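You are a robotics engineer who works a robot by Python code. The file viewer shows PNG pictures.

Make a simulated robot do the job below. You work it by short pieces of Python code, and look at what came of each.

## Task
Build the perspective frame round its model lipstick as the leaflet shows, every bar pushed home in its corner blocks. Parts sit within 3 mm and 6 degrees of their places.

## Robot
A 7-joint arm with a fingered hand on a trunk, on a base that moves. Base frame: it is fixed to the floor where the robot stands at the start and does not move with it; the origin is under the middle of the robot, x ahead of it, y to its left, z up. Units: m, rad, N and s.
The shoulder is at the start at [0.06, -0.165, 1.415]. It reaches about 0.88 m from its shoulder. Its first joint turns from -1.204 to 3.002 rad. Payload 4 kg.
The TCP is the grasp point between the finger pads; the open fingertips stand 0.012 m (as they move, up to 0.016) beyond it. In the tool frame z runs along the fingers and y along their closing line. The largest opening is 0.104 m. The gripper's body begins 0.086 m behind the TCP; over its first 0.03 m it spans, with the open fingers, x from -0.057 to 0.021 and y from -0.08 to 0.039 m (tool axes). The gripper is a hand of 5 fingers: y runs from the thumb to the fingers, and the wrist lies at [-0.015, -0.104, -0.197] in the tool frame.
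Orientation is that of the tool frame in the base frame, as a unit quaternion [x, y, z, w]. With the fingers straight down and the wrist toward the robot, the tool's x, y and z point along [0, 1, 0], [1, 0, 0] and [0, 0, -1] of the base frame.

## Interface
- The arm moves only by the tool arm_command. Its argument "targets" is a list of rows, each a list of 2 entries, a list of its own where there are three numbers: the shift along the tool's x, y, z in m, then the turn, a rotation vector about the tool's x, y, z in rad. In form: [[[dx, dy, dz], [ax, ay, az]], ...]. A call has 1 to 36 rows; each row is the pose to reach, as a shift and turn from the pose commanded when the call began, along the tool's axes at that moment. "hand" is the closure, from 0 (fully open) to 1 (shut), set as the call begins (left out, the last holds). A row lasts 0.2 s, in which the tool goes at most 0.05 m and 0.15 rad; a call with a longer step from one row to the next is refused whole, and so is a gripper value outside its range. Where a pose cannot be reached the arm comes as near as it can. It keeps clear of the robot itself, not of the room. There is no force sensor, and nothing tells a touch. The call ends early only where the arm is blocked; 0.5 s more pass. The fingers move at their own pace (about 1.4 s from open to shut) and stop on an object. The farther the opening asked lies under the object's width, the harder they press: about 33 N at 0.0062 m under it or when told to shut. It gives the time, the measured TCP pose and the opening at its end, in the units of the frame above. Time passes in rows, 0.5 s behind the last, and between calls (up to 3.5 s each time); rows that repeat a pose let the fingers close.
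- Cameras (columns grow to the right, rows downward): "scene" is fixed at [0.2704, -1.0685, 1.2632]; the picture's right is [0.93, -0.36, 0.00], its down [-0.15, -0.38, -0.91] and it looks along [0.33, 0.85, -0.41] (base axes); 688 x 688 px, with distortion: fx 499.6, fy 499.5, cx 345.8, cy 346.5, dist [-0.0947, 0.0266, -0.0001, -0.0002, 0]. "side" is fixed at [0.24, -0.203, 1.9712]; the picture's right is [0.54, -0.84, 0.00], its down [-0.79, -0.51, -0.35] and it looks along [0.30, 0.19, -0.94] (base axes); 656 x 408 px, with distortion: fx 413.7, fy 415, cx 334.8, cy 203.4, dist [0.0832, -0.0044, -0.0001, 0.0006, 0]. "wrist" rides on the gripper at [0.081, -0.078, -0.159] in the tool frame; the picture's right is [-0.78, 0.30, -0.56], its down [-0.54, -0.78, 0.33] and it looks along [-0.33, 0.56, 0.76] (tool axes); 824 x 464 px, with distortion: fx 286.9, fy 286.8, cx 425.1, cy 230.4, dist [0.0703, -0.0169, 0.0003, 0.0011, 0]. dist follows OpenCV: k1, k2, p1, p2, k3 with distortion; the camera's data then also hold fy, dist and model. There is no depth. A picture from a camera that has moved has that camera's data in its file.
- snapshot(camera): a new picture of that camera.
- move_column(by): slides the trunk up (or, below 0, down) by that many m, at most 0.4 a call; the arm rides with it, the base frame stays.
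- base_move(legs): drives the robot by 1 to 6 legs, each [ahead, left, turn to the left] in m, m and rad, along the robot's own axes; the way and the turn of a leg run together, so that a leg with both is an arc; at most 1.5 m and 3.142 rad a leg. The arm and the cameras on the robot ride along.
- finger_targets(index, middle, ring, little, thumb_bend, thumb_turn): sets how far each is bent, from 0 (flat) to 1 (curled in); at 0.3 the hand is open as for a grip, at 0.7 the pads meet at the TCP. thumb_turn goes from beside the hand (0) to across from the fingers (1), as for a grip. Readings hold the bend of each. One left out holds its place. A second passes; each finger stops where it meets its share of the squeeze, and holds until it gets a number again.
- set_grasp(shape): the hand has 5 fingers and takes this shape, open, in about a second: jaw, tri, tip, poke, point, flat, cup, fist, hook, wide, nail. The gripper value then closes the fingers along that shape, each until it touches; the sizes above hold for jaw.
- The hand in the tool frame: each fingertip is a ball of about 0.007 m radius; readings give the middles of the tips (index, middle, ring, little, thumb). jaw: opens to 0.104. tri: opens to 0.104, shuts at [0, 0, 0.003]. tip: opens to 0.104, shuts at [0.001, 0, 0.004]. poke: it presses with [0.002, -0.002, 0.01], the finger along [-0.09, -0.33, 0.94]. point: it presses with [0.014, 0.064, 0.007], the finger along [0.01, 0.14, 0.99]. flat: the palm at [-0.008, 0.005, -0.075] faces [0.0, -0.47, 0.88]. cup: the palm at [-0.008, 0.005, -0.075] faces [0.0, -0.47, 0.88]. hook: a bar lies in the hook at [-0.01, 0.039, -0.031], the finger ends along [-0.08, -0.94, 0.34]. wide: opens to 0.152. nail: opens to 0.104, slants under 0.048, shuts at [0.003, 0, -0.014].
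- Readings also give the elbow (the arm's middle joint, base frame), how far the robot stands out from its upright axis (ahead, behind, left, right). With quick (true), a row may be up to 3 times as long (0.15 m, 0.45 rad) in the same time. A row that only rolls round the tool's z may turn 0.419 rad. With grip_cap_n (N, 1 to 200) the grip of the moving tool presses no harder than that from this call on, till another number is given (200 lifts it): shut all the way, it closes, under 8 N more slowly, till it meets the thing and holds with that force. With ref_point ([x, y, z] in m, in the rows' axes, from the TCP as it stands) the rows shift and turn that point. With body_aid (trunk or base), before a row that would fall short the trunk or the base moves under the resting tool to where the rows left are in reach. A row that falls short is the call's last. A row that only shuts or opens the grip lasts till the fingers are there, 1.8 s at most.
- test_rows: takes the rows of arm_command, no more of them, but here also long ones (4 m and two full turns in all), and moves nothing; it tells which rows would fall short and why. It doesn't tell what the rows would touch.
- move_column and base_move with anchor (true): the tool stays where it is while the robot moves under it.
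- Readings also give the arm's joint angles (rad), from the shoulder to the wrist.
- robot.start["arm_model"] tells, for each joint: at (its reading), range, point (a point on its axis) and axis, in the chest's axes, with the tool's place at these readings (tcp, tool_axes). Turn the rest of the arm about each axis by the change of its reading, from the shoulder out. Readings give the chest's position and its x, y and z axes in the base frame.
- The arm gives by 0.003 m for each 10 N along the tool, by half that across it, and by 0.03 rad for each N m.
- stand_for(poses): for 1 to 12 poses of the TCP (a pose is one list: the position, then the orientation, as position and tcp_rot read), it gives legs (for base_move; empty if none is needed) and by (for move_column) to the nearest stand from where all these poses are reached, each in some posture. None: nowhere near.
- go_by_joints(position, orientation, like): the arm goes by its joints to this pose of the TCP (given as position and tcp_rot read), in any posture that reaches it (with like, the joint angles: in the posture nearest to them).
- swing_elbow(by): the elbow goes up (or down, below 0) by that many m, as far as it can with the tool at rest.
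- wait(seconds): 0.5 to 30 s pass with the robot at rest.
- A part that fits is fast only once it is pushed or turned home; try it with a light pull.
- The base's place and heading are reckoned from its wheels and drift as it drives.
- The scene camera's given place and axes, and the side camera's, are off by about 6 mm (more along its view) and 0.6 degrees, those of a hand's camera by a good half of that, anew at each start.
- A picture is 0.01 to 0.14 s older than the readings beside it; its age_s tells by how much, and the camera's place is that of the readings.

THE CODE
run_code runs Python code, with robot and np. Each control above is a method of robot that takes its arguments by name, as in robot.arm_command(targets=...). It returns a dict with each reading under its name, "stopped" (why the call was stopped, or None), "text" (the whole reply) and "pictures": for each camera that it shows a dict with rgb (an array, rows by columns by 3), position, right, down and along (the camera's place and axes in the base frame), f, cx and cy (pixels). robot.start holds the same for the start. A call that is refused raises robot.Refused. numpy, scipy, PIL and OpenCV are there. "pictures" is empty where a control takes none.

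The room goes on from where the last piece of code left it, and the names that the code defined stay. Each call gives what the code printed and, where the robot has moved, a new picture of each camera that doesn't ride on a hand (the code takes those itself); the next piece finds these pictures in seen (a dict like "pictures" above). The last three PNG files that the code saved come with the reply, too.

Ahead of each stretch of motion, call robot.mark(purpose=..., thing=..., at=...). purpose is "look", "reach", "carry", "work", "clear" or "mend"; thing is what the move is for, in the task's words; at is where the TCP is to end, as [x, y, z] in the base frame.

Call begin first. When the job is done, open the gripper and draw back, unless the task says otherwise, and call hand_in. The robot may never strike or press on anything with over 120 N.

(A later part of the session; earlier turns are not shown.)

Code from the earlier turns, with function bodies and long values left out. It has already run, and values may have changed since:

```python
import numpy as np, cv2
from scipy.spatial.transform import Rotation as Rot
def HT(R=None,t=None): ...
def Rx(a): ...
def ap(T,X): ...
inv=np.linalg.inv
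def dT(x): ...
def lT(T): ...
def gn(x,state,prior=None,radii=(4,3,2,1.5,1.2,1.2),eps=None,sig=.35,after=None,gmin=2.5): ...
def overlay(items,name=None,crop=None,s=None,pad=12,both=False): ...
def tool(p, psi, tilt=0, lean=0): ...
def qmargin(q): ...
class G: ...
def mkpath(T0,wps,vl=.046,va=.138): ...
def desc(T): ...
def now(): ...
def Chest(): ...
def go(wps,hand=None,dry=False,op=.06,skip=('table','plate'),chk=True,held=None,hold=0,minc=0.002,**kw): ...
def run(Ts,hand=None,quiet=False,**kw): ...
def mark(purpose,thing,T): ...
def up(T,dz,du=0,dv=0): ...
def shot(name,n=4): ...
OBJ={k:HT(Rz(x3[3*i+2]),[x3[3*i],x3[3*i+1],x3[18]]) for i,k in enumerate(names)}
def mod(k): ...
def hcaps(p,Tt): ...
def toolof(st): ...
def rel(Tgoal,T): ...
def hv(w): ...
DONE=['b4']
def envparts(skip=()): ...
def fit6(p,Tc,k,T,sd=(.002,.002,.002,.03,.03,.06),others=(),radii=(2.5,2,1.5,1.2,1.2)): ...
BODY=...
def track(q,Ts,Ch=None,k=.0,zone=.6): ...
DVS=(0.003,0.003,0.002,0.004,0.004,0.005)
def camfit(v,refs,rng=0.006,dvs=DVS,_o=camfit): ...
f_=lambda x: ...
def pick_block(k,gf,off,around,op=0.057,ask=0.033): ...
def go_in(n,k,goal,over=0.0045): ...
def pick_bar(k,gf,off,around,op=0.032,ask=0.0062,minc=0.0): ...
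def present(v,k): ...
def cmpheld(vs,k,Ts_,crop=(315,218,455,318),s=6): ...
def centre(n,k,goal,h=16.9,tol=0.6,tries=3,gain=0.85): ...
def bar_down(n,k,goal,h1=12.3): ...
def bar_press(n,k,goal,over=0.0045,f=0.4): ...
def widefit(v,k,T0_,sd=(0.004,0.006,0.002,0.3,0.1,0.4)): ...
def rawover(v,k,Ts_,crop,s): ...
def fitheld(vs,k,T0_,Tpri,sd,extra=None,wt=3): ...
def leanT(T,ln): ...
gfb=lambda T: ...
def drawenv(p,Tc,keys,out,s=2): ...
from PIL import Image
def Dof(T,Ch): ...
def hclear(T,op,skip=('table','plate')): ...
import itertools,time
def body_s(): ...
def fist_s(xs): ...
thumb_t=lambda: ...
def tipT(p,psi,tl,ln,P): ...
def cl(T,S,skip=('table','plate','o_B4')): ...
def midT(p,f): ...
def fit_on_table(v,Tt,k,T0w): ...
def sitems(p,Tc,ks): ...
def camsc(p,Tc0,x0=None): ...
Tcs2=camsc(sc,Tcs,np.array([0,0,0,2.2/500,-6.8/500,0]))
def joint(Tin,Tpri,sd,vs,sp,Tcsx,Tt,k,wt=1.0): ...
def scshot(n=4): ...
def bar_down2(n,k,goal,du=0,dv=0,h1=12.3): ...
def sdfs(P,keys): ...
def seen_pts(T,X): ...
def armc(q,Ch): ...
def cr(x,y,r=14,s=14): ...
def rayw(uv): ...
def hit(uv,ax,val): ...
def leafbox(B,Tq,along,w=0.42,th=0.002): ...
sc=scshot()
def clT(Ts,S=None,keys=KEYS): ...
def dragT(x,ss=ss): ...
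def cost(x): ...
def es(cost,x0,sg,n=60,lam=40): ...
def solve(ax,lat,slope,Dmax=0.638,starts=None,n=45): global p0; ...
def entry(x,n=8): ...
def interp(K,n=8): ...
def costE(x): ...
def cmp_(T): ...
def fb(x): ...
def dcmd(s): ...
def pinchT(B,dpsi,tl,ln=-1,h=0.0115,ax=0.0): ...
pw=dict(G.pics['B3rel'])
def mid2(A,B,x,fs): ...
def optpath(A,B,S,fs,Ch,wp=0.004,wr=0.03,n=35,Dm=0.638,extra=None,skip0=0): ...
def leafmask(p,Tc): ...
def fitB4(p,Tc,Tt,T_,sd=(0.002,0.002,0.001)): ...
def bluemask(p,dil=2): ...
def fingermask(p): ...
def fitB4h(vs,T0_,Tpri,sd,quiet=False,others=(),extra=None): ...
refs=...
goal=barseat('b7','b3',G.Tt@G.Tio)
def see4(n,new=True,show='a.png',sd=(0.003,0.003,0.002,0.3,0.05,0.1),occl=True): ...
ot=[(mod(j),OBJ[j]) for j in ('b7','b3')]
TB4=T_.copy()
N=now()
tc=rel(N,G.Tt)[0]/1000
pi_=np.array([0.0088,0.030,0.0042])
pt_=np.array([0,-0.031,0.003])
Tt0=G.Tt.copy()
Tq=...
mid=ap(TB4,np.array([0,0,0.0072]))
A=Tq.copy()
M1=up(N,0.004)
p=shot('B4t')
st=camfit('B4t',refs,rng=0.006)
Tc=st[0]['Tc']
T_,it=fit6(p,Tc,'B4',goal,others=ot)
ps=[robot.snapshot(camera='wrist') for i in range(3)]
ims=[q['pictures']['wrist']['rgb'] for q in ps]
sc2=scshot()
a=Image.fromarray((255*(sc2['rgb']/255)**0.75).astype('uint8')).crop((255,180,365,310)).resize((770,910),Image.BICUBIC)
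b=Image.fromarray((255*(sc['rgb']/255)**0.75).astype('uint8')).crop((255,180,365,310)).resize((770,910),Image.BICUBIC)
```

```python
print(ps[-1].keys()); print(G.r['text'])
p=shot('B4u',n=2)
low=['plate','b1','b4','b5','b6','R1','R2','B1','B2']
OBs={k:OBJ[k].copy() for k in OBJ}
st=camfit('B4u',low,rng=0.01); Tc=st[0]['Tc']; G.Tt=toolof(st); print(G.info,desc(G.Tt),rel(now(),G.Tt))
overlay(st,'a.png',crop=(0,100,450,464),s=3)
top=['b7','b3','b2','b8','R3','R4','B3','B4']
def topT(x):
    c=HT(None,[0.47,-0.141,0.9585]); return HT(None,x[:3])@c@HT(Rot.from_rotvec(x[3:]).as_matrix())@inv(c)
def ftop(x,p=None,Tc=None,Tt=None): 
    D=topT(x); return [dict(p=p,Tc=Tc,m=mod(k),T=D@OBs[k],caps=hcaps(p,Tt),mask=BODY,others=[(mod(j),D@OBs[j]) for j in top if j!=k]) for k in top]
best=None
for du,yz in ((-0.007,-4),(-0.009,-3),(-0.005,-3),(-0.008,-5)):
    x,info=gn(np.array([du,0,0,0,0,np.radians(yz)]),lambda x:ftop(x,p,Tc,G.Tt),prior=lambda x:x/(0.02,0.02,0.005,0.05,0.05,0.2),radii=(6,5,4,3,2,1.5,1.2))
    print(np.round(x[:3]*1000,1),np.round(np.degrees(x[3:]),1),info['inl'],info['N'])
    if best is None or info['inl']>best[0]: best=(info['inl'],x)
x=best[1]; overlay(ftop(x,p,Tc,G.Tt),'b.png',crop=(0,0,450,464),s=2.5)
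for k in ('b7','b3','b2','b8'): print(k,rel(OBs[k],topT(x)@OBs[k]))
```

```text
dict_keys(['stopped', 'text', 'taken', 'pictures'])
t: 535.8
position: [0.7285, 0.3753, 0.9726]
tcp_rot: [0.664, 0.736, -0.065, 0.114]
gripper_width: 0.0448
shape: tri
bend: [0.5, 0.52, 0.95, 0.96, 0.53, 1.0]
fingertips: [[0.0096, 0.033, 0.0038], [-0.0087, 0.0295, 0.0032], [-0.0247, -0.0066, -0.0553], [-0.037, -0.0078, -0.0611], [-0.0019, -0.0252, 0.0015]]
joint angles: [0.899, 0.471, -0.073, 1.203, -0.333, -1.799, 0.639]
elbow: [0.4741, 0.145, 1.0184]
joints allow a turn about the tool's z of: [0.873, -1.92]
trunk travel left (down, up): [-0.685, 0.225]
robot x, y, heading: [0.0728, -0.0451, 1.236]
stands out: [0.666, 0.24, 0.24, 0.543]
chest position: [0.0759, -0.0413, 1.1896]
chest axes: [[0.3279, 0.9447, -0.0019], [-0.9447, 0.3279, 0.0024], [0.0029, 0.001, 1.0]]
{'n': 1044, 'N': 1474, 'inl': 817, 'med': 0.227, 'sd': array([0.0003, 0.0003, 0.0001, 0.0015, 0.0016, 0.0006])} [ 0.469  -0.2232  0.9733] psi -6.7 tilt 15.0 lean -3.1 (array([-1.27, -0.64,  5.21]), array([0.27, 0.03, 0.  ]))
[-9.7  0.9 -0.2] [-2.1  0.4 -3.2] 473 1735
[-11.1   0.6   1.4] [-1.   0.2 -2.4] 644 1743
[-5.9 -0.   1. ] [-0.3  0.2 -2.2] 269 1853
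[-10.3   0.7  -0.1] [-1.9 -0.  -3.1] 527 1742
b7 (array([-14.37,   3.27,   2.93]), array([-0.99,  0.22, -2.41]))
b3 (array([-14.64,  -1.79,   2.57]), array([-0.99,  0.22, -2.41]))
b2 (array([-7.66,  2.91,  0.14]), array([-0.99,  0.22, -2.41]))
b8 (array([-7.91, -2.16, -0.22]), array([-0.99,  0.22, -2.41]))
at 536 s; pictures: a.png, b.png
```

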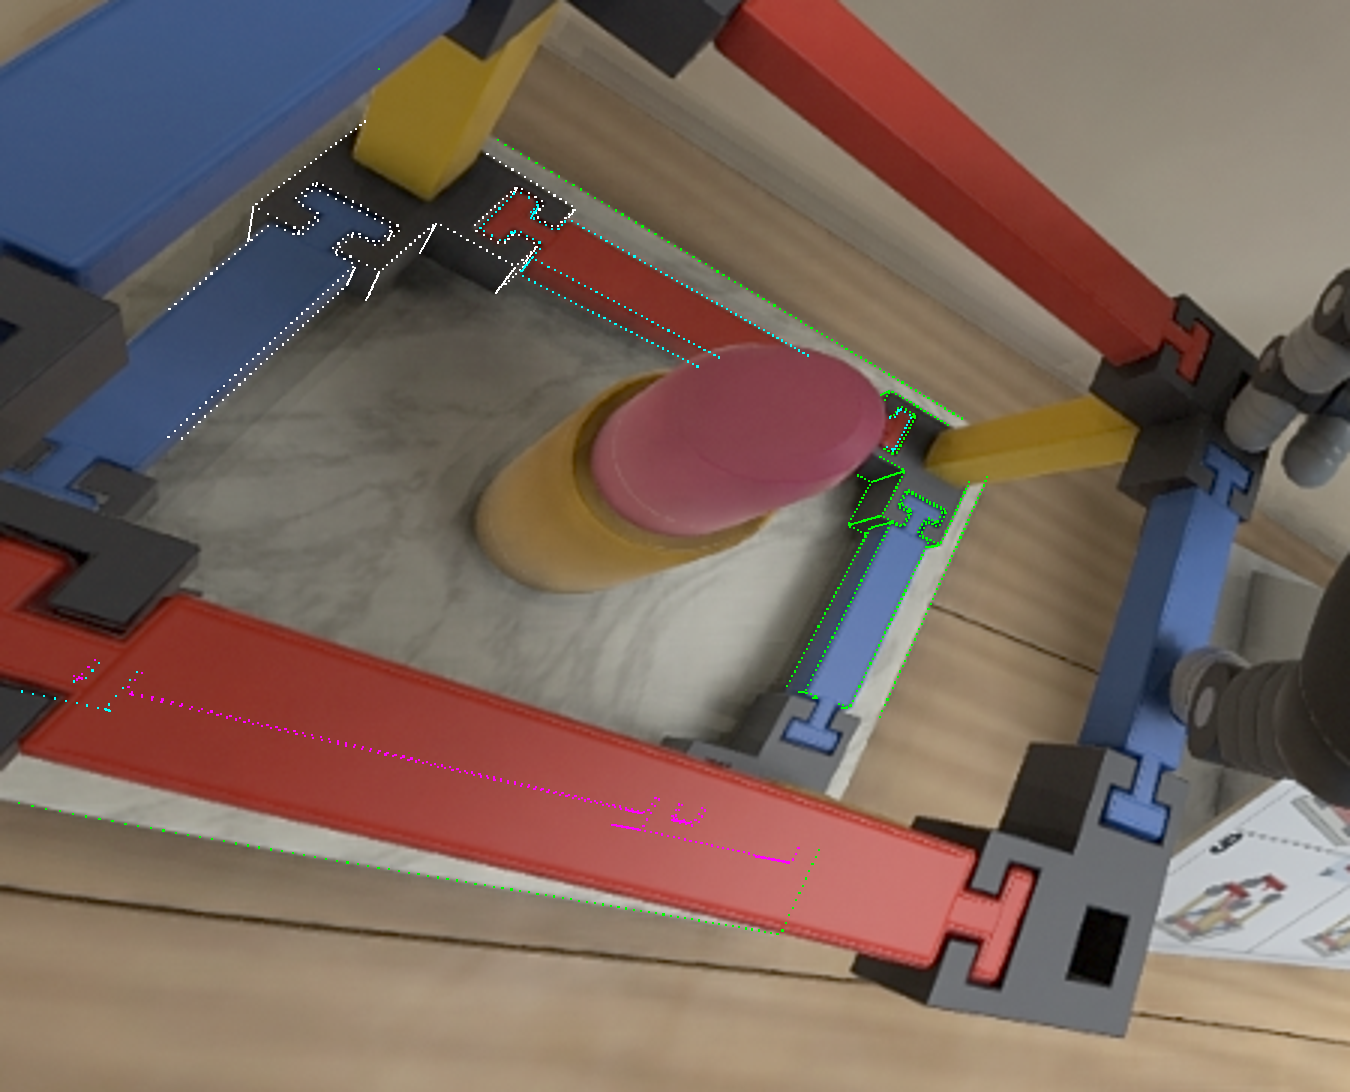

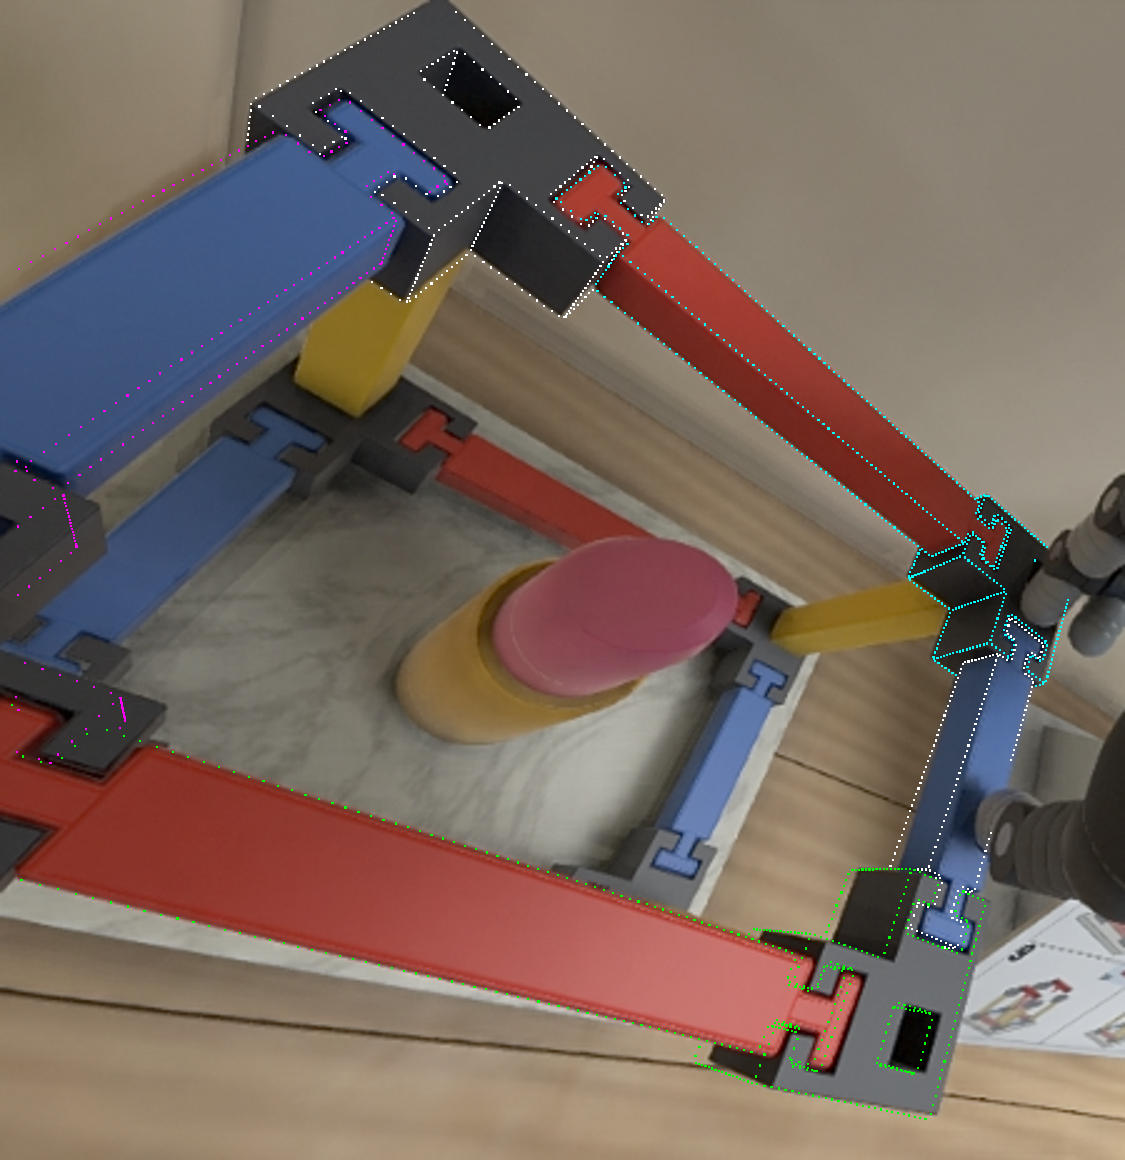

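```python
N=now()
mark('mend','perspective frame',up(N,0.0005,0.011,0))
run([up(N,0.0005*s,0.011*s,-0.0005*s) for s in (0.12,0.35,0.62,0.87,1)])
def topfit(v,x0s):
    p=G.pics[v]
    st=camfit(v,low,rng=0.01); Tc=st[0]['Tc']; G.Tt=toolof(st); print(G.info['inl'],G.info['N'],desc(G.Tt),rel(now(),G.Tt)[0])
    best=None
    for du,yz in x0s:
        x,info=gn(np.array([du,0,0,0,0,np.radians(yz)]),lambda x:ftop(x,p,Tc,G.Tt),prior=lambda x:x/(0.02,0.02,0.005,0.05,0.05,0.2),radii=(6,5,4,3,2,1.5,1.2))
        if best is None or info['inl']>best[0]: best=(info['inl'],x,info['N'])
    x=best[1]; print(best[0],best[2],np.round(x[:3]*1000,1),np.round(np.degrees(x[3:]),1))
    for k in ('b7','b3','b2','b8'): print(k,rel(OBs[k],topT(x)@OBs[k])[0],end='; ')
    overlay(ftop(x,p,Tc,G.Tt),'a.png',crop=(0,0,480,464),s=2.5)
    return x,Tc
p=shot('B4v',n=2); print(np.round(p['tips'][[0,1,4]]*1000,1).tolist())
x,Tc=topfit('B4v',((-0.004,-1),(-0.006,-1.5),(-0.002,-0.5)))
```

```text
t537.6 [ 0.4832 -0.2245  0.9727] psi -6.9 tilt 14.9 lean -2.7 | err mm [ 1.9 -1.5  4.1] deg [ 0.39  0.44 -0.21] | w 0.0487 q [ 0.92  0.48 -0.07  1.15 -0.33 -1.77  0.63] elb [ 0.18 -0.39  1.02] zc 1.190 
[[9.4, 29.7, 4.2], [-8.7, 29.5, 3.2], [-0.4, -32.7, 2.9]]
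972 1360 [ 0.4776 -0.2238  0.973 ] psi -6.6 tilt 15.0 lean -3.0 [-3.67 -0.69  4.39]
712 1706 [-6.2  1.   3.1] [ 1.6  1.1 -1.2]
b7 [-7.83  2.29  2.13]; b3 [-7.96 -0.14 -0.29]; b2 [-4.51  2.11  6.47]; b8 [-4.63 -0.33  4.05];
at 538 s; pictures: scene, side, a.png
```

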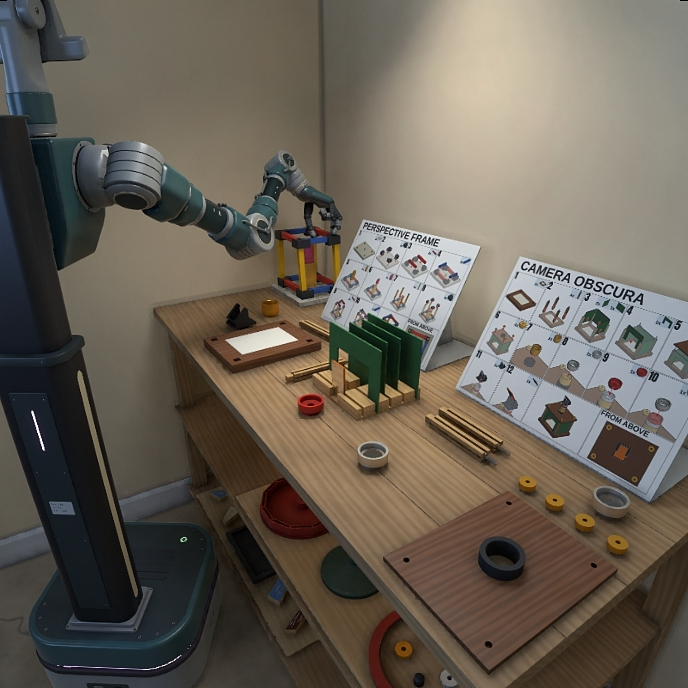

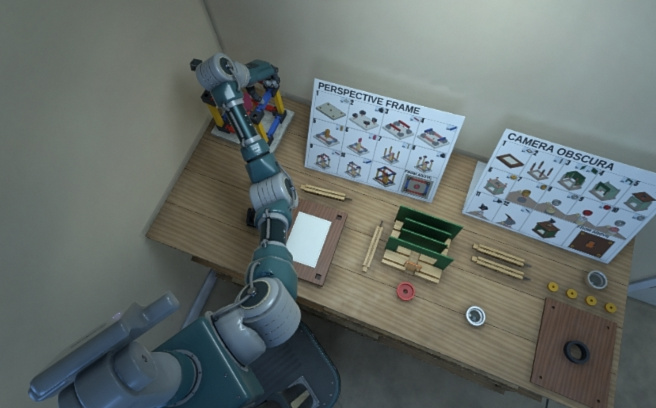

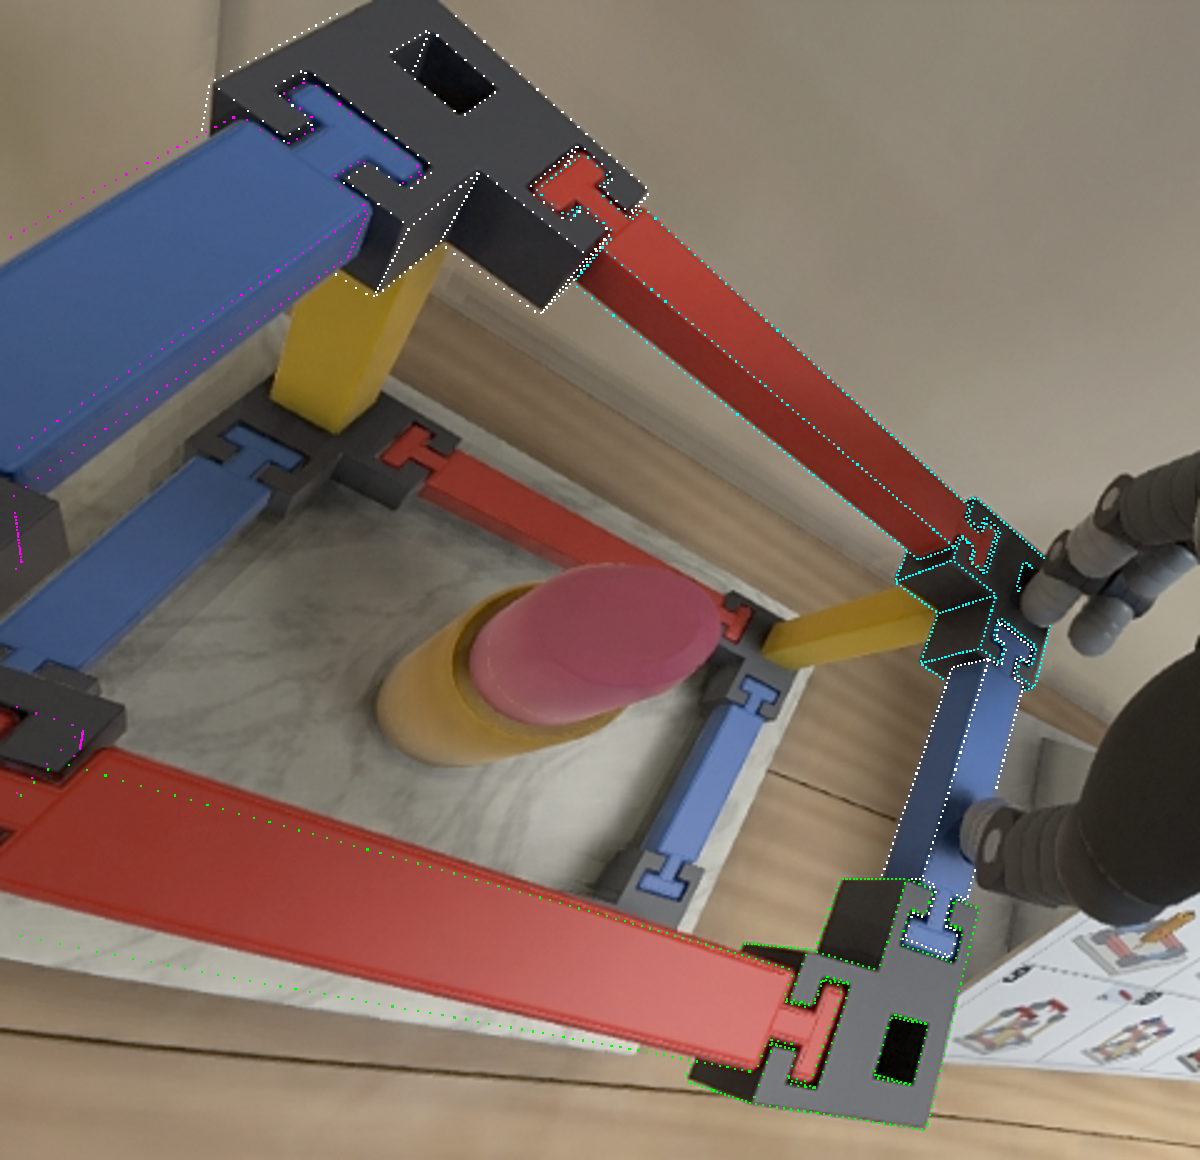

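```python
N=now()
mark('mend','perspective frame',up(N,0.0015,0.009,0))
run([up(N,0.0015*s,0.009*s,-0.0003*s) for s in (0.15,0.45,0.8,1)])
p=shot('B4w',n=2); print(np.round(p['tips'][[0,1,4]]*1000,1).tolist())
x,Tc=topfit('B4w',((0,0),(-0.002,-0.5),(0.002,0.5)))
```

```text
t538.9 [ 0.4887 -0.225   0.9745] psi -6.7 tilt 14.9 lean -2.8 | err mm [-1.5 -1.7  4.4] deg [ 0.37  0.3  -0.03] | w 0.0482 q [ 0.94  0.48 -0.07  1.12 -0.33 -1.75  0.63] elb [ 0.18 -0.39  1.03] zc 1.189 
[[9.4, 29.7, 4.2], [-8.7, 29.5, 3.2], [1.1, -32.5, 3.0]]
1012 1441 [ 0.4857 -0.2233  0.9727] psi -6.6 tilt 15.1 lean -3.0 [-4.62  0.09  2.64]
762 1696 [-0.7  1.6 -0.9] [-0.3 -1.1  0.6]
b7 [ 0.11  0.95 -1.78]; b3 [0.13 2.23 0.53]; b2 [-1.57  0.99 -2.43]; b8 [-1.56  2.27 -0.11];
at 539 s; pictures: scene, side, a.png
```

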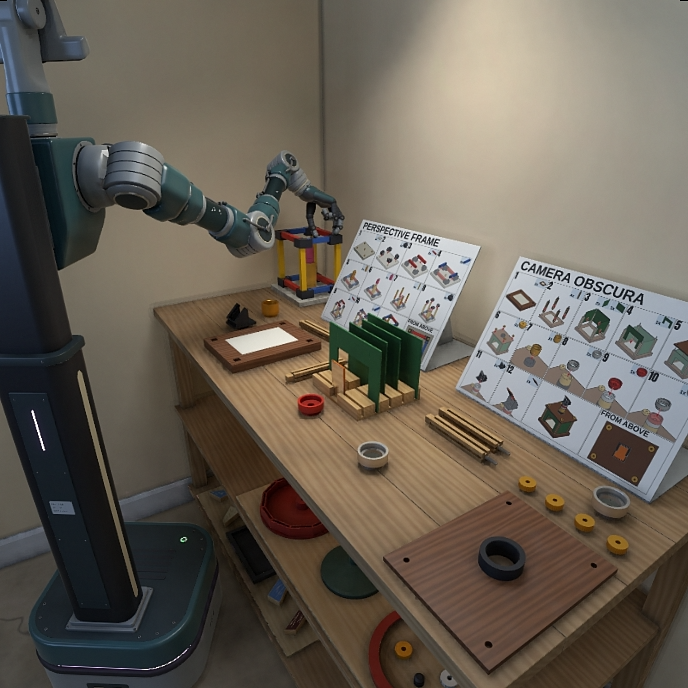

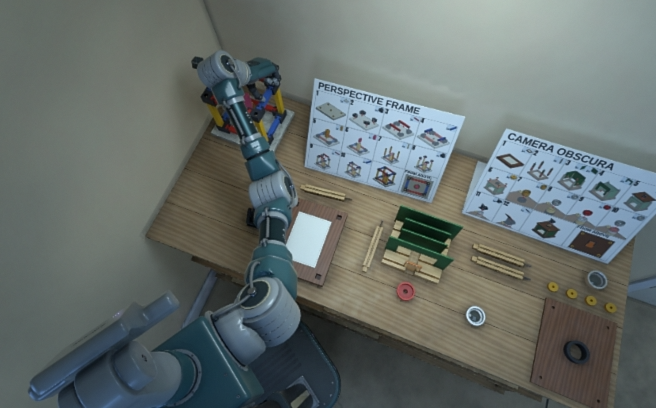

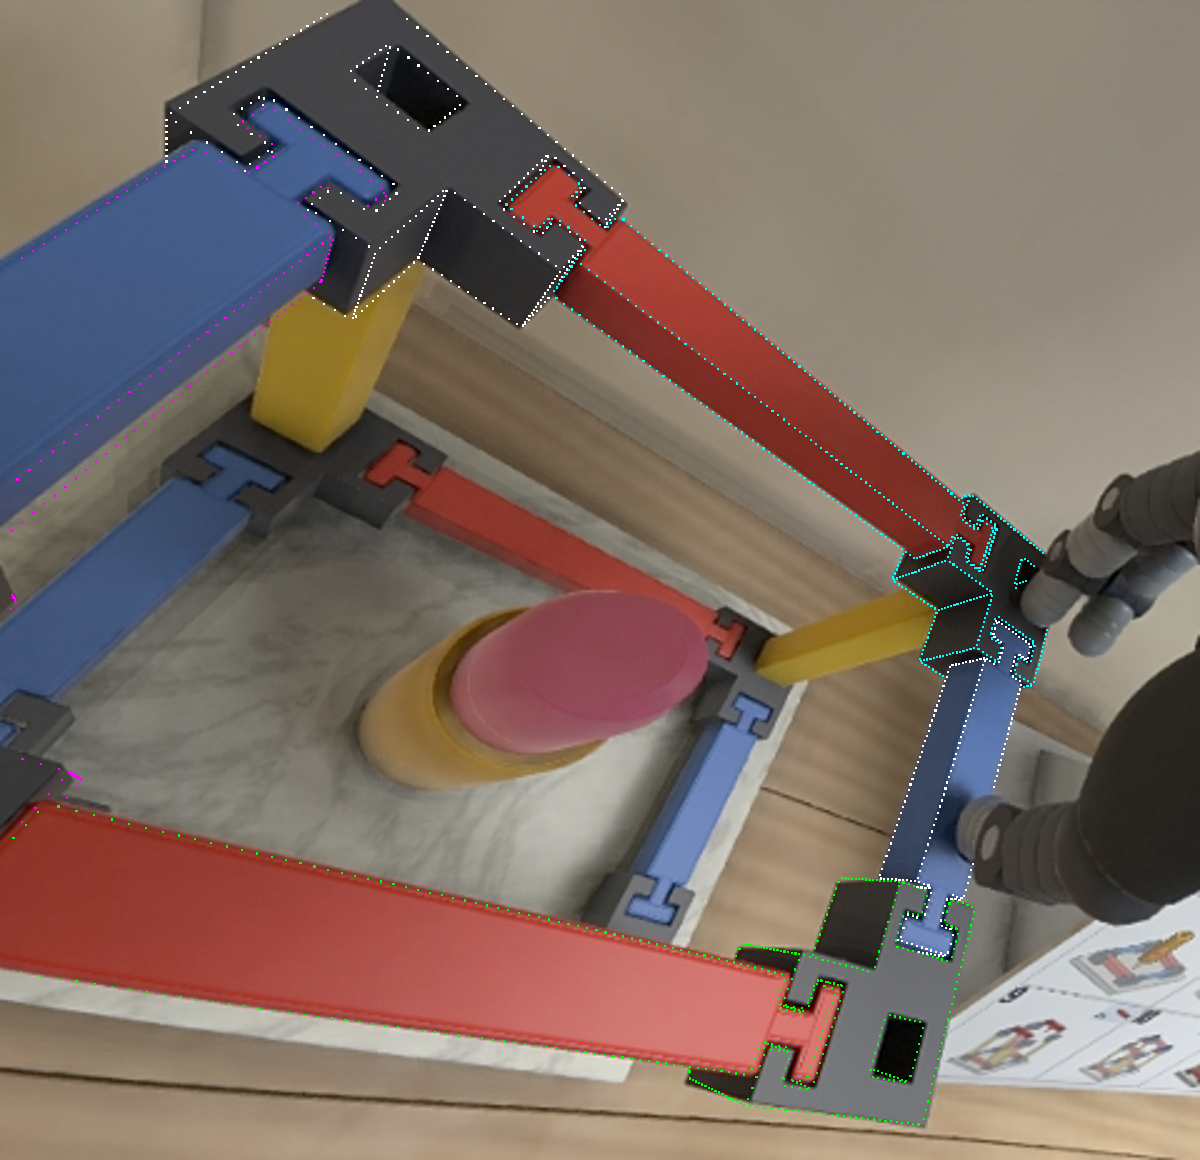

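```python
N=now()
mark('mend','perspective frame',up(N,0.02))
run([up(N,0.002,-0.0005),up(N,0.005,-0.001),up(N,0.011,-0.001),up(N,0.020,-0.001)])
p=shot('B4x'); print(np.round(p['tips'][[0,1,4]]*1000,1).tolist())
x,Tc=topfit('B4x',((0,0),(-0.002,-0.5),(0.002,0.5)))
sc3=scshot()
a=Image.fromarray((255*(sc3['rgb']/255)**0.75).astype('uint8')).crop((255,180,365,310)).resize((880,1040),Image.BICUBIC); a.save('b.png')
```

```text
t540.2 [ 0.4907 -0.2245  0.988 ] psi -6.8 tilt 15.1 lean -3.2 | err mm [ 1.4 -1.2 -2.1] deg [ 0.15 -0.01 -0.16] | w 0.0464 q [ 0.96  0.48 -0.08  1.13 -0.34 -1.78  0.61] elb [ 0.18 -0.39  1.04] zc 1.190 
[[9.4, 29.7, 4.2], [-8.7, 29.5, 3.2], [0.2, -30.8, 2.9]]
1048 1456 [ 0.4856 -0.2239  0.9882] psi -6.6 tilt 15.2 lean -3.4 [-3.68 -0.52 -1.86]
947 1764 [-1.   0.8  0.1] [-0.1 -0.2  0.2]
b7 [-0.74  0.57 -0.09]; b3 [-0.72  0.97  0.41]; b2 [-1.26  0.58 -0.3 ]; b8 [-1.25  0.98  0.21];
at 540 s; pictures: scene, side, a.png, b.png
```

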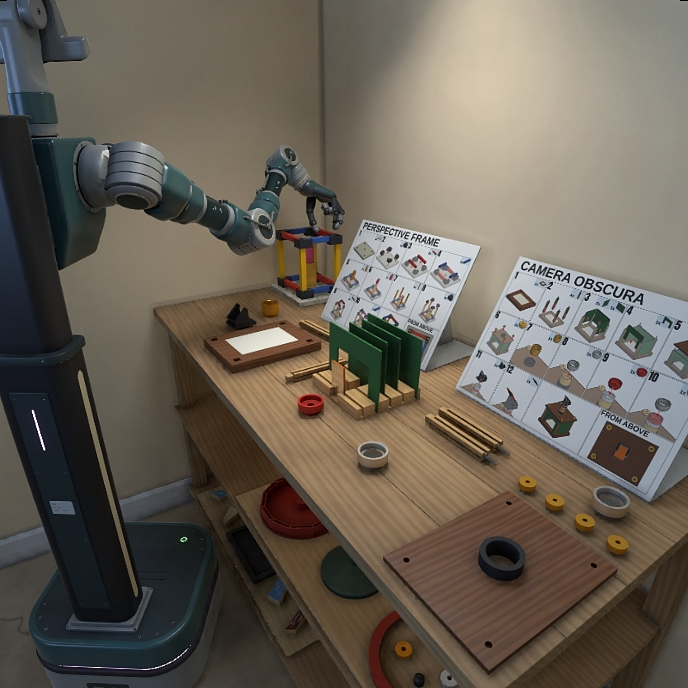

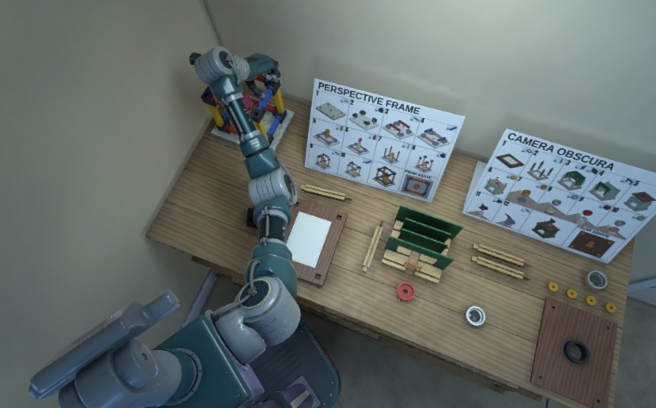

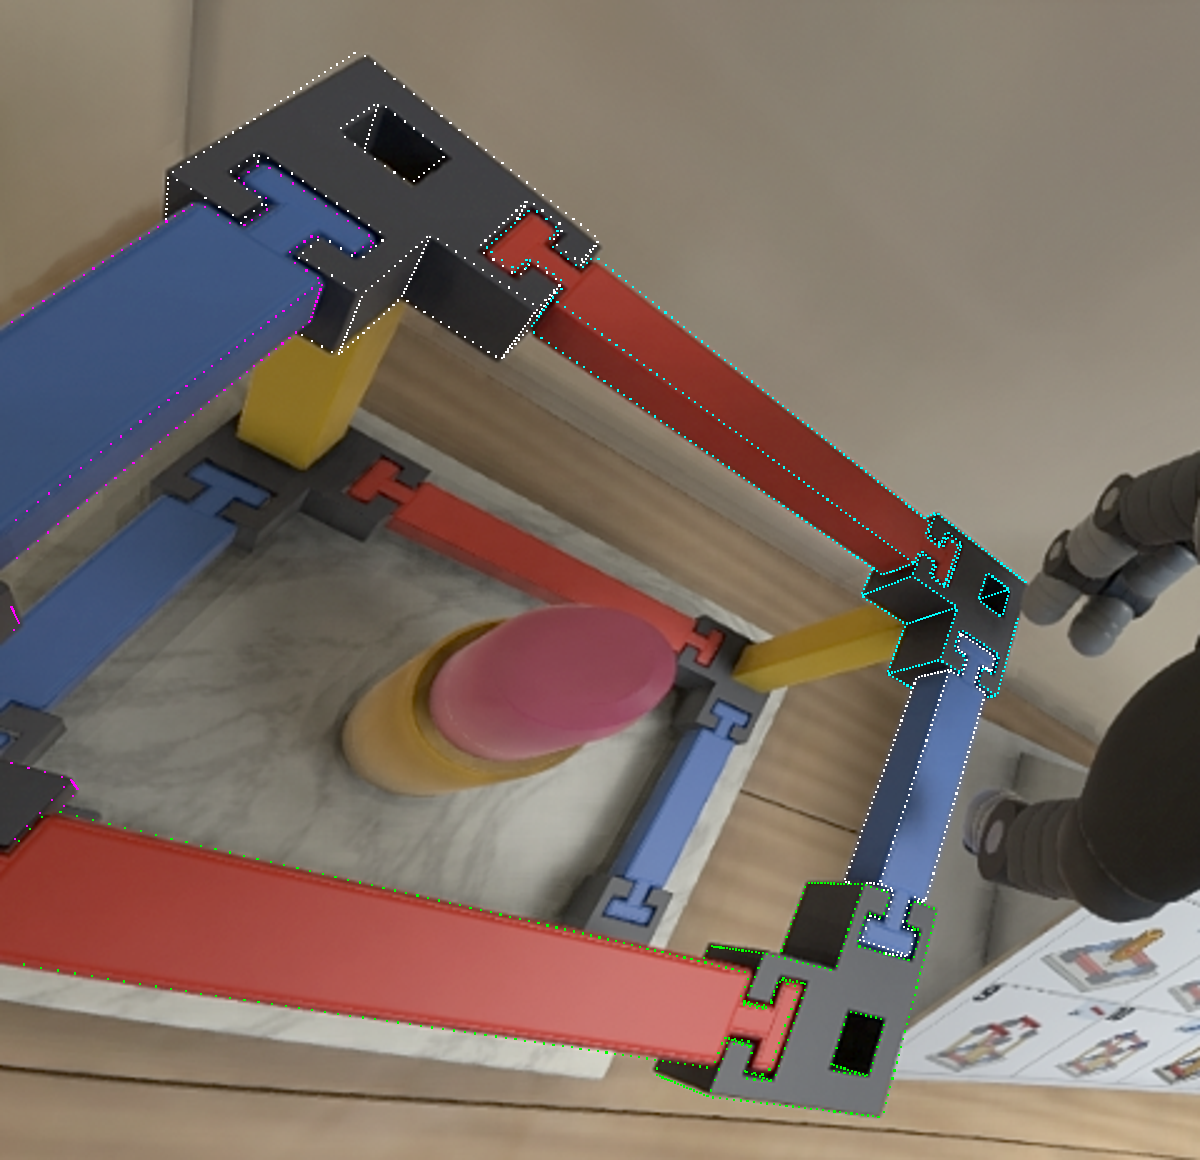

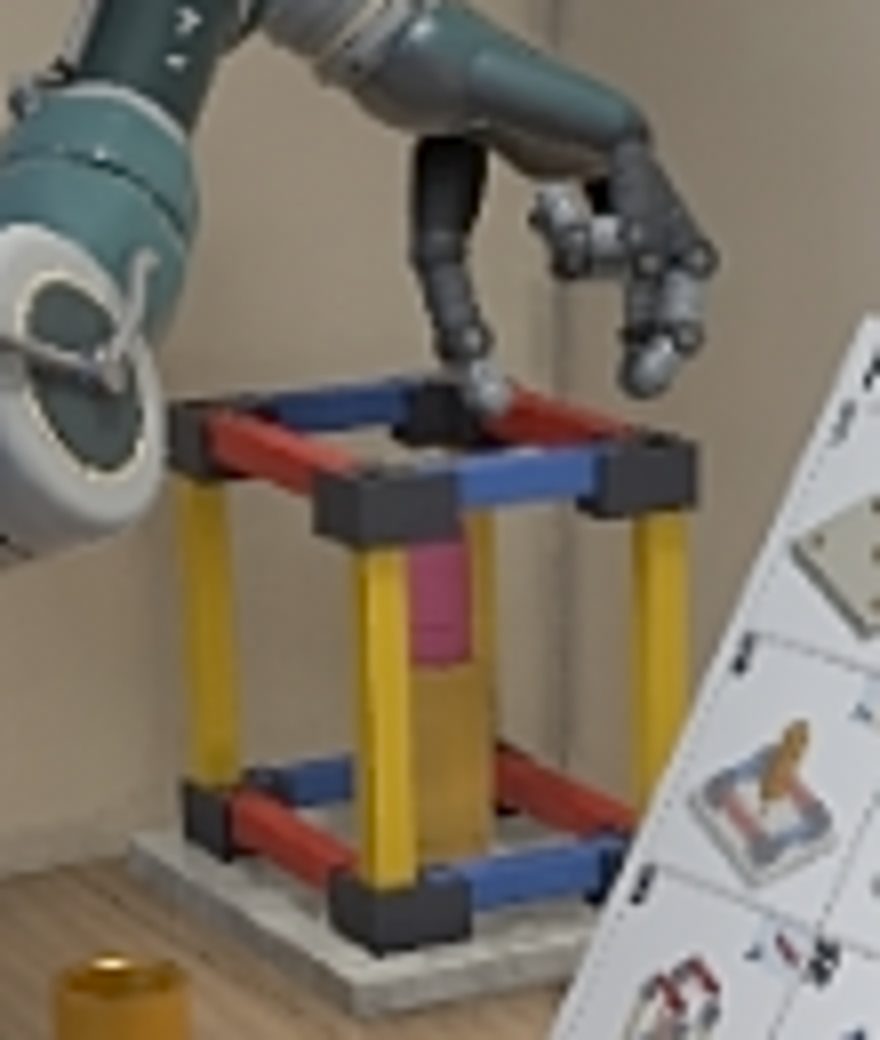

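```python
allk=['b1','b4','b5','b6','R1','R2','B1','B2','Y1','Y2','Y3','Y4','b7','b8','b3','b2','R3','R4','B3','B4']
def joint_check(wv,sp,ks,niter=2,verbose=True):
    Tcs_=Tcs2.copy()
    for it_ in range(niter):
        its=[]
        for v in wv:
            G.pics[v].pop('held',None)
            its+=camfit(v,['plate']+allk,rng=0.004,dvs=DVS)
        ksc=['Y1','Y2','Y3','Y4','b7','b8','b3','b2','R3','R4','R1','R2','b1','b4','b5','B3','B4']
        for k in ks:
            it=[s for s in its if s['k']==k]; T=OBJ[k].copy()
            try:
                x,info=gn(np.zeros(6),lambda x:[dict(s,T=T@dT(x)) for s in it],prior=lambda x:x/np.array((0.001,0.001,0.0007,0.008,0.008,0.02)),radii=(2.5,2,1.5,1.2,1.2),gmin=1.5)
            except ValueError:
                if it_==niter-1: print(k,'not seen')
                continue
            OBJ[k]=T@dT(x)
            if it_==niter-1 and verbose: print(k,*rel(OBs[k],OBJ[k]),info['inl'],info['N'])
joint_check(['B4x'],sc3,allk,niter=3)
st=camfit('B4x',['plate']+allk); print(G.info); overlay(st,'a.png',crop=(0,0,480,464),s=2.8)
overlay(sitems(sc3,Tcs2,['Y1','Y2','Y3','Y4','b7','b8','b3','b2','R3','R4','B3','B4','R1','b1','b4','b5']),'b.png',crop=(265,215,350,310),s=9,both=True)
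```

```text
b1 [ 0.22  0.2  -0.23] [0.34 0.4  0.02] 48 55
b4 [ 0.32 -0.49 -0.03] [ 0.03 -0.27  0.67] 78 129
b5 [ 0.2  -0.2  -0.07] [0.04 0.37 0.06] 165 251
b6 [ 0.47 -0.04 -0.45] [-0.11  0.07  0.81] 127 196
R1 [ 0.58 -0.25 -1.16] [0.05 0.41 0.08] 205 238
R2 not seen
B1 [ 0.32  0.02 -0.73] [ 0.12  0.21 -0.02] 123 169
B2 [-1.13 -0.23 -0.08] [ 1.57 -0.2   0.07] 175 187
Y1 [-0.77 -0.11  1.13] [ 0.17 -0.3  -0.13] 166 186
Y2 [ 0.26 -0.76 -0.49] [ 0.22 -0.04  1.16] 215 227
Y3 not seen
Y4 not seen
b7 [0.23 0.31 0.57] [ 0.94 -0.1  -0.66] 242 304
b8 [-0.59 -0.61  0.67] [ 0.52 -0.09 -1.99] 273 326
b3 [-0.28  0.12  0.38] [ 0.17  0.03 -0.25] 207 291
b2 [ 0.28 -0.11  0.07] [ 0.18  0.68 -0.78] 40 41
R3 [0.06 0.09 1.52] [-0.07 -0.16  0.73] 135 174
R4 [-0.66 -0.62  0.41] [ 0.24 -0.09  0.97] 257 273
B3 [ 1.09  0.31 -1.31] [-0.27 -0.14  0.06] 103 114
B4 [-0.08  0.22  0.22] [0.37 0.1  0.07] 188 206
{'n': 3248, 'N': 3577, 'inl': 2889, 'med': 0.119, 'sd': array([0.    , 0.    , 0.    , 0.0001, 0.0001, 0.0002])}
at 540 s; pictures: a.png, b.png
```

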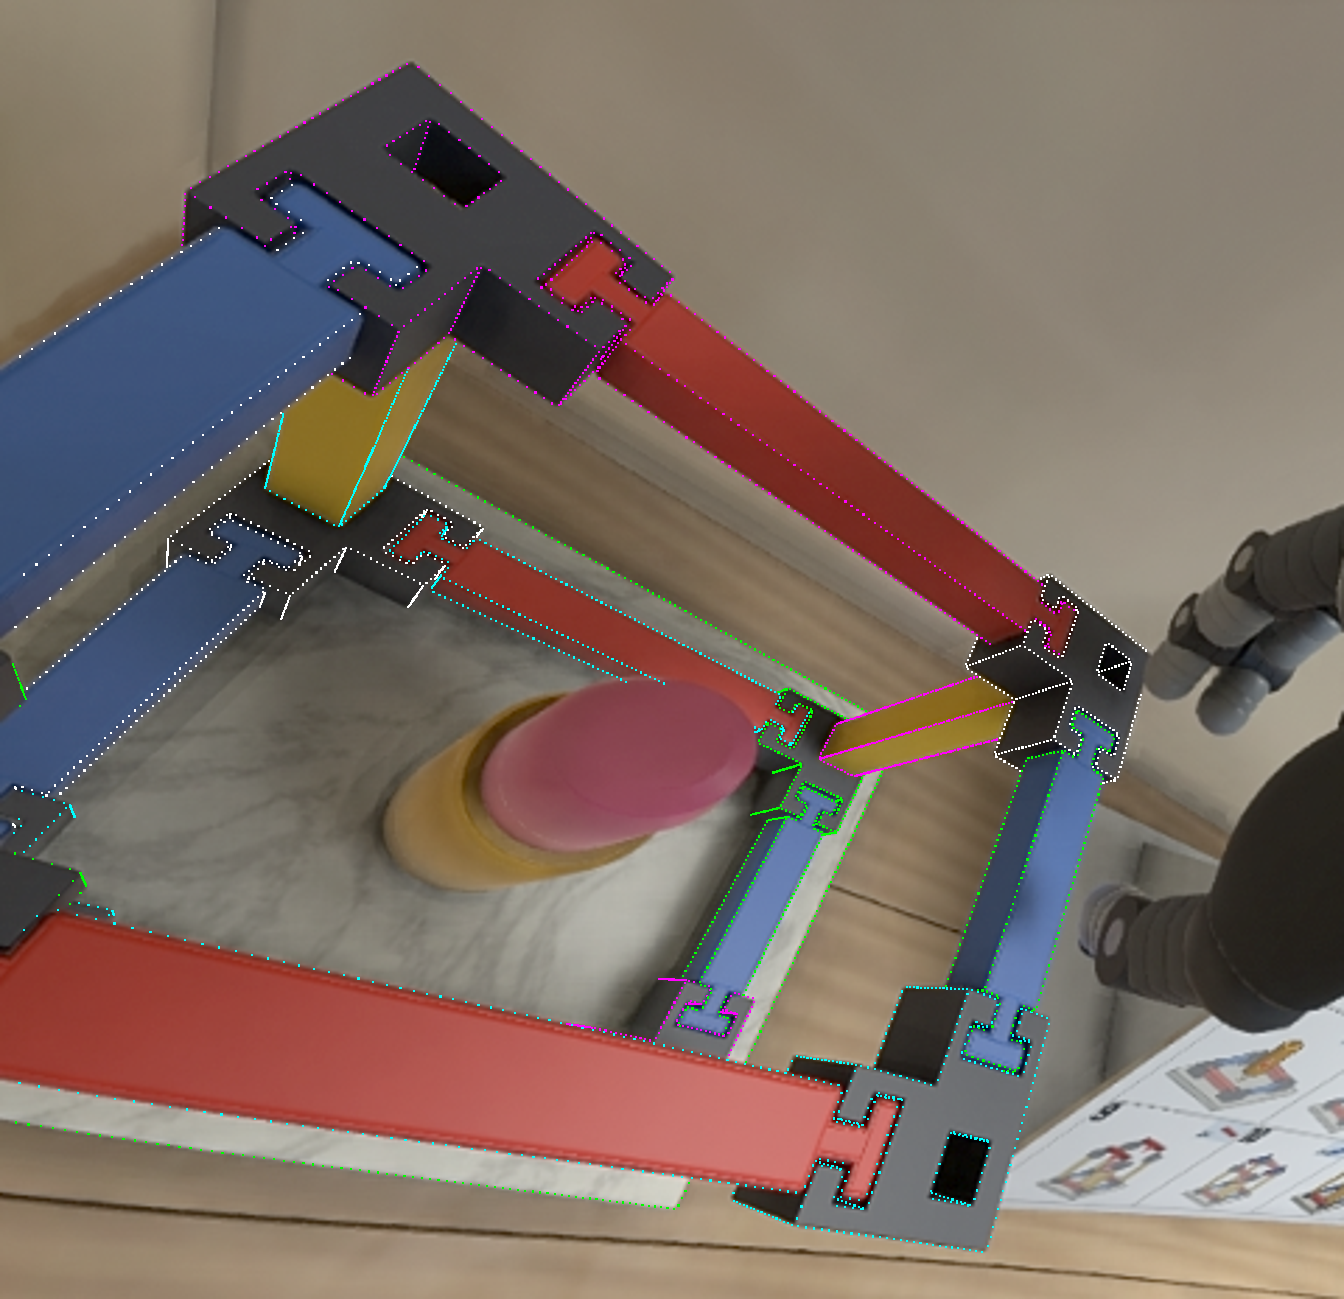

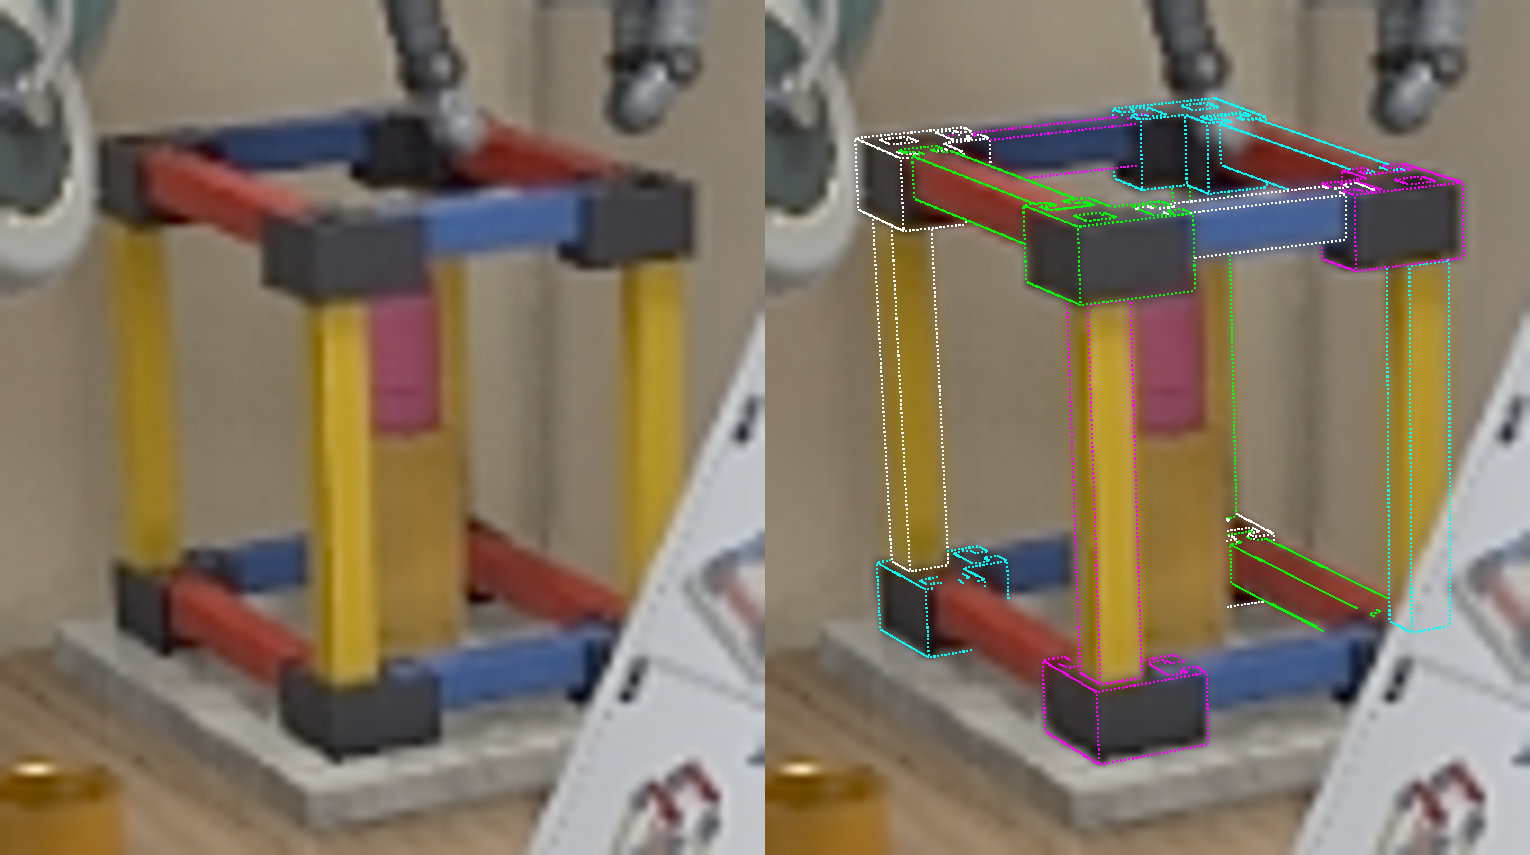

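```python
for k in allk: OBJ[k]=OBs[k].copy()
envparts(skip=('tip','case'))
N=now()
pw['tips']=np.array([[0.008,0.057,0.004],[-0.009,0.057,0.004],[-0.025,-0.007,-0.056],[-0.037,-0.008,-0.062],[0,-0.058,0.002]])
KF=np.array([OBJ[k][:3,3] for k in ('b2','b8','b3','b7','b1','b4','b5','b6')])
res=[]
for u,v,z,psi,tl,ln in itertools.product((0.30,0.34),(-0.33,-0.38),(0.99,1.03),(10,30,50),(15,30),(-10,-20)):
    T=tool([u,v,z],psi,tl,ln); ok,uv=seen_pts(T,KF)
    Ts=mkpath(N,[(up(N,0.02,-0.015,-0.015),0.02,0.7),(T,0,1.0)]); Q=track(G.q,Ts[1::2]+[Ts[-1]])
    m=min(qmargin(q) for q in Q)
    res.append((int(ok.sum()),round(m,2),len(Ts),u,v,z,psi,tl,ln,round(Q[:,1].max(),2),round(Dof(T,Chest()),2)))
res.sort(reverse=True)
for r in res[:12]: print(r)
```

```text
(8, np.float64(0.16), 12, 0.34, -0.33, 1.03, 50, 30, -20, np.float64(0.67), np.float64(0.29))
(8, np.float64(0.15), 11, 0.34, -0.33, 1.03, 50, 15, -20, np.float64(0.58), np.float64(0.31))
(8, np.float64(0.15), 11, 0.34, -0.38, 1.03, 50, 15, -20, np.float64(0.59), np.float64(0.3))
(8, np.float64(0.15), 11, 0.34, -0.38, 0.99, 50, 15, -20, np.float64(0.58), np.float64(0.31))
(8, np.float64(0.14), 11, 0.34, -0.33, 1.03, 50, 30, -10, np.float64(0.65), np.float64(0.31))
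(8, np.float64(0.14), 9, 0.34, -0.33, 1.03, 30, 15, -20, np.float64(0.54), np.float64(0.3))
(8, np.float64(0.13), 12, 0.34, -0.38, 0.99, 50, 30, -20, np.float64(0.64), np.float64(0.28))
(8, np.float64(0.13), 11, 0.34, -0.38, 1.03, 50, 15, -10, np.float64(0.57), np.float64(0.32))
(8, np.float64(0.12), 11, 0.3, -0.38, 0.99, 50, 15, -10, np.float64(0.53), np.float64(0.28))
(8, np.float64(0.11), 12, 0.34, -0.38, 1.03, 50, 30, -20, np.float64(0.65), np.float64(0.28))
(8, np.float64(0.08), 9, 0.3, -0.33, 0.99, 30, 15, -20, np.float64(0.5), np.float64(0.27))
(8, np.float64(0.07), 9, 0.3, -0.33, 1.03, 30, 15, -20, np.float64(0.48), np.float64(0.26))
at 540 s; pictures: none, as the robot has not moved
```

```python
Tfin=tool([0.365,-0.365,1.02],48,12,-10)
print(seen_pts(Tfin,KF)[0])
mark('clear','perspective frame',Tfin)
go([(up(N,0.022,-0.012,-0.018),0.02,0.7),(Tfin,0,1.0)],hand=0.0,op=0.104,skip=('table','plate'),minc=0.008)
p=shot('fin'); 
st=camfit('fin',['plate']+allk,rng=0.012); print(G.info)
Image.fromarray((255*(p['rgb']/255)**0.75).astype('uint8')).resize((1648,928),Image.BICUBIC).save('a.png')
overlay(st,'b.png',s=4,pad=15,both=True)
```

```text
[ True  True  True  True  True  True  True  True]
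  rows 11 hand [('o_b7', 0.026), ('o_B4', 0.026), ('o_b7y', 0.026)] arm [('wood', 0.082)] marg 0.15 D 0.35..0.572 q2max 0.59 q6max -1.80 qend [ 0.2  0.6  0.7  2.2  0.5 -1.8 -0.2]
t542.8 [ 0.3655 -0.3661  1.0195] psi 50.2 tilt 12.4 lean -9.6 | err mm [ 0.5 -1.1 -0.5] deg [-0.3  -0.05  0.09] | w 0.0981 q [ 0.18  0.64  0.64  2.15  0.58 -1.75 -0.17] elb [ 0.12 -0.58  0.93] zc 1.189 
{'n': 4399, 'N': 4710, 'inl': 3716, 'med': 0.197, 'sd': array([0.0001, 0.0001, 0.0001, 0.0003, 0.0003, 0.0003])}
at 543 s; pictures: scene, side, a.png, b.png
```

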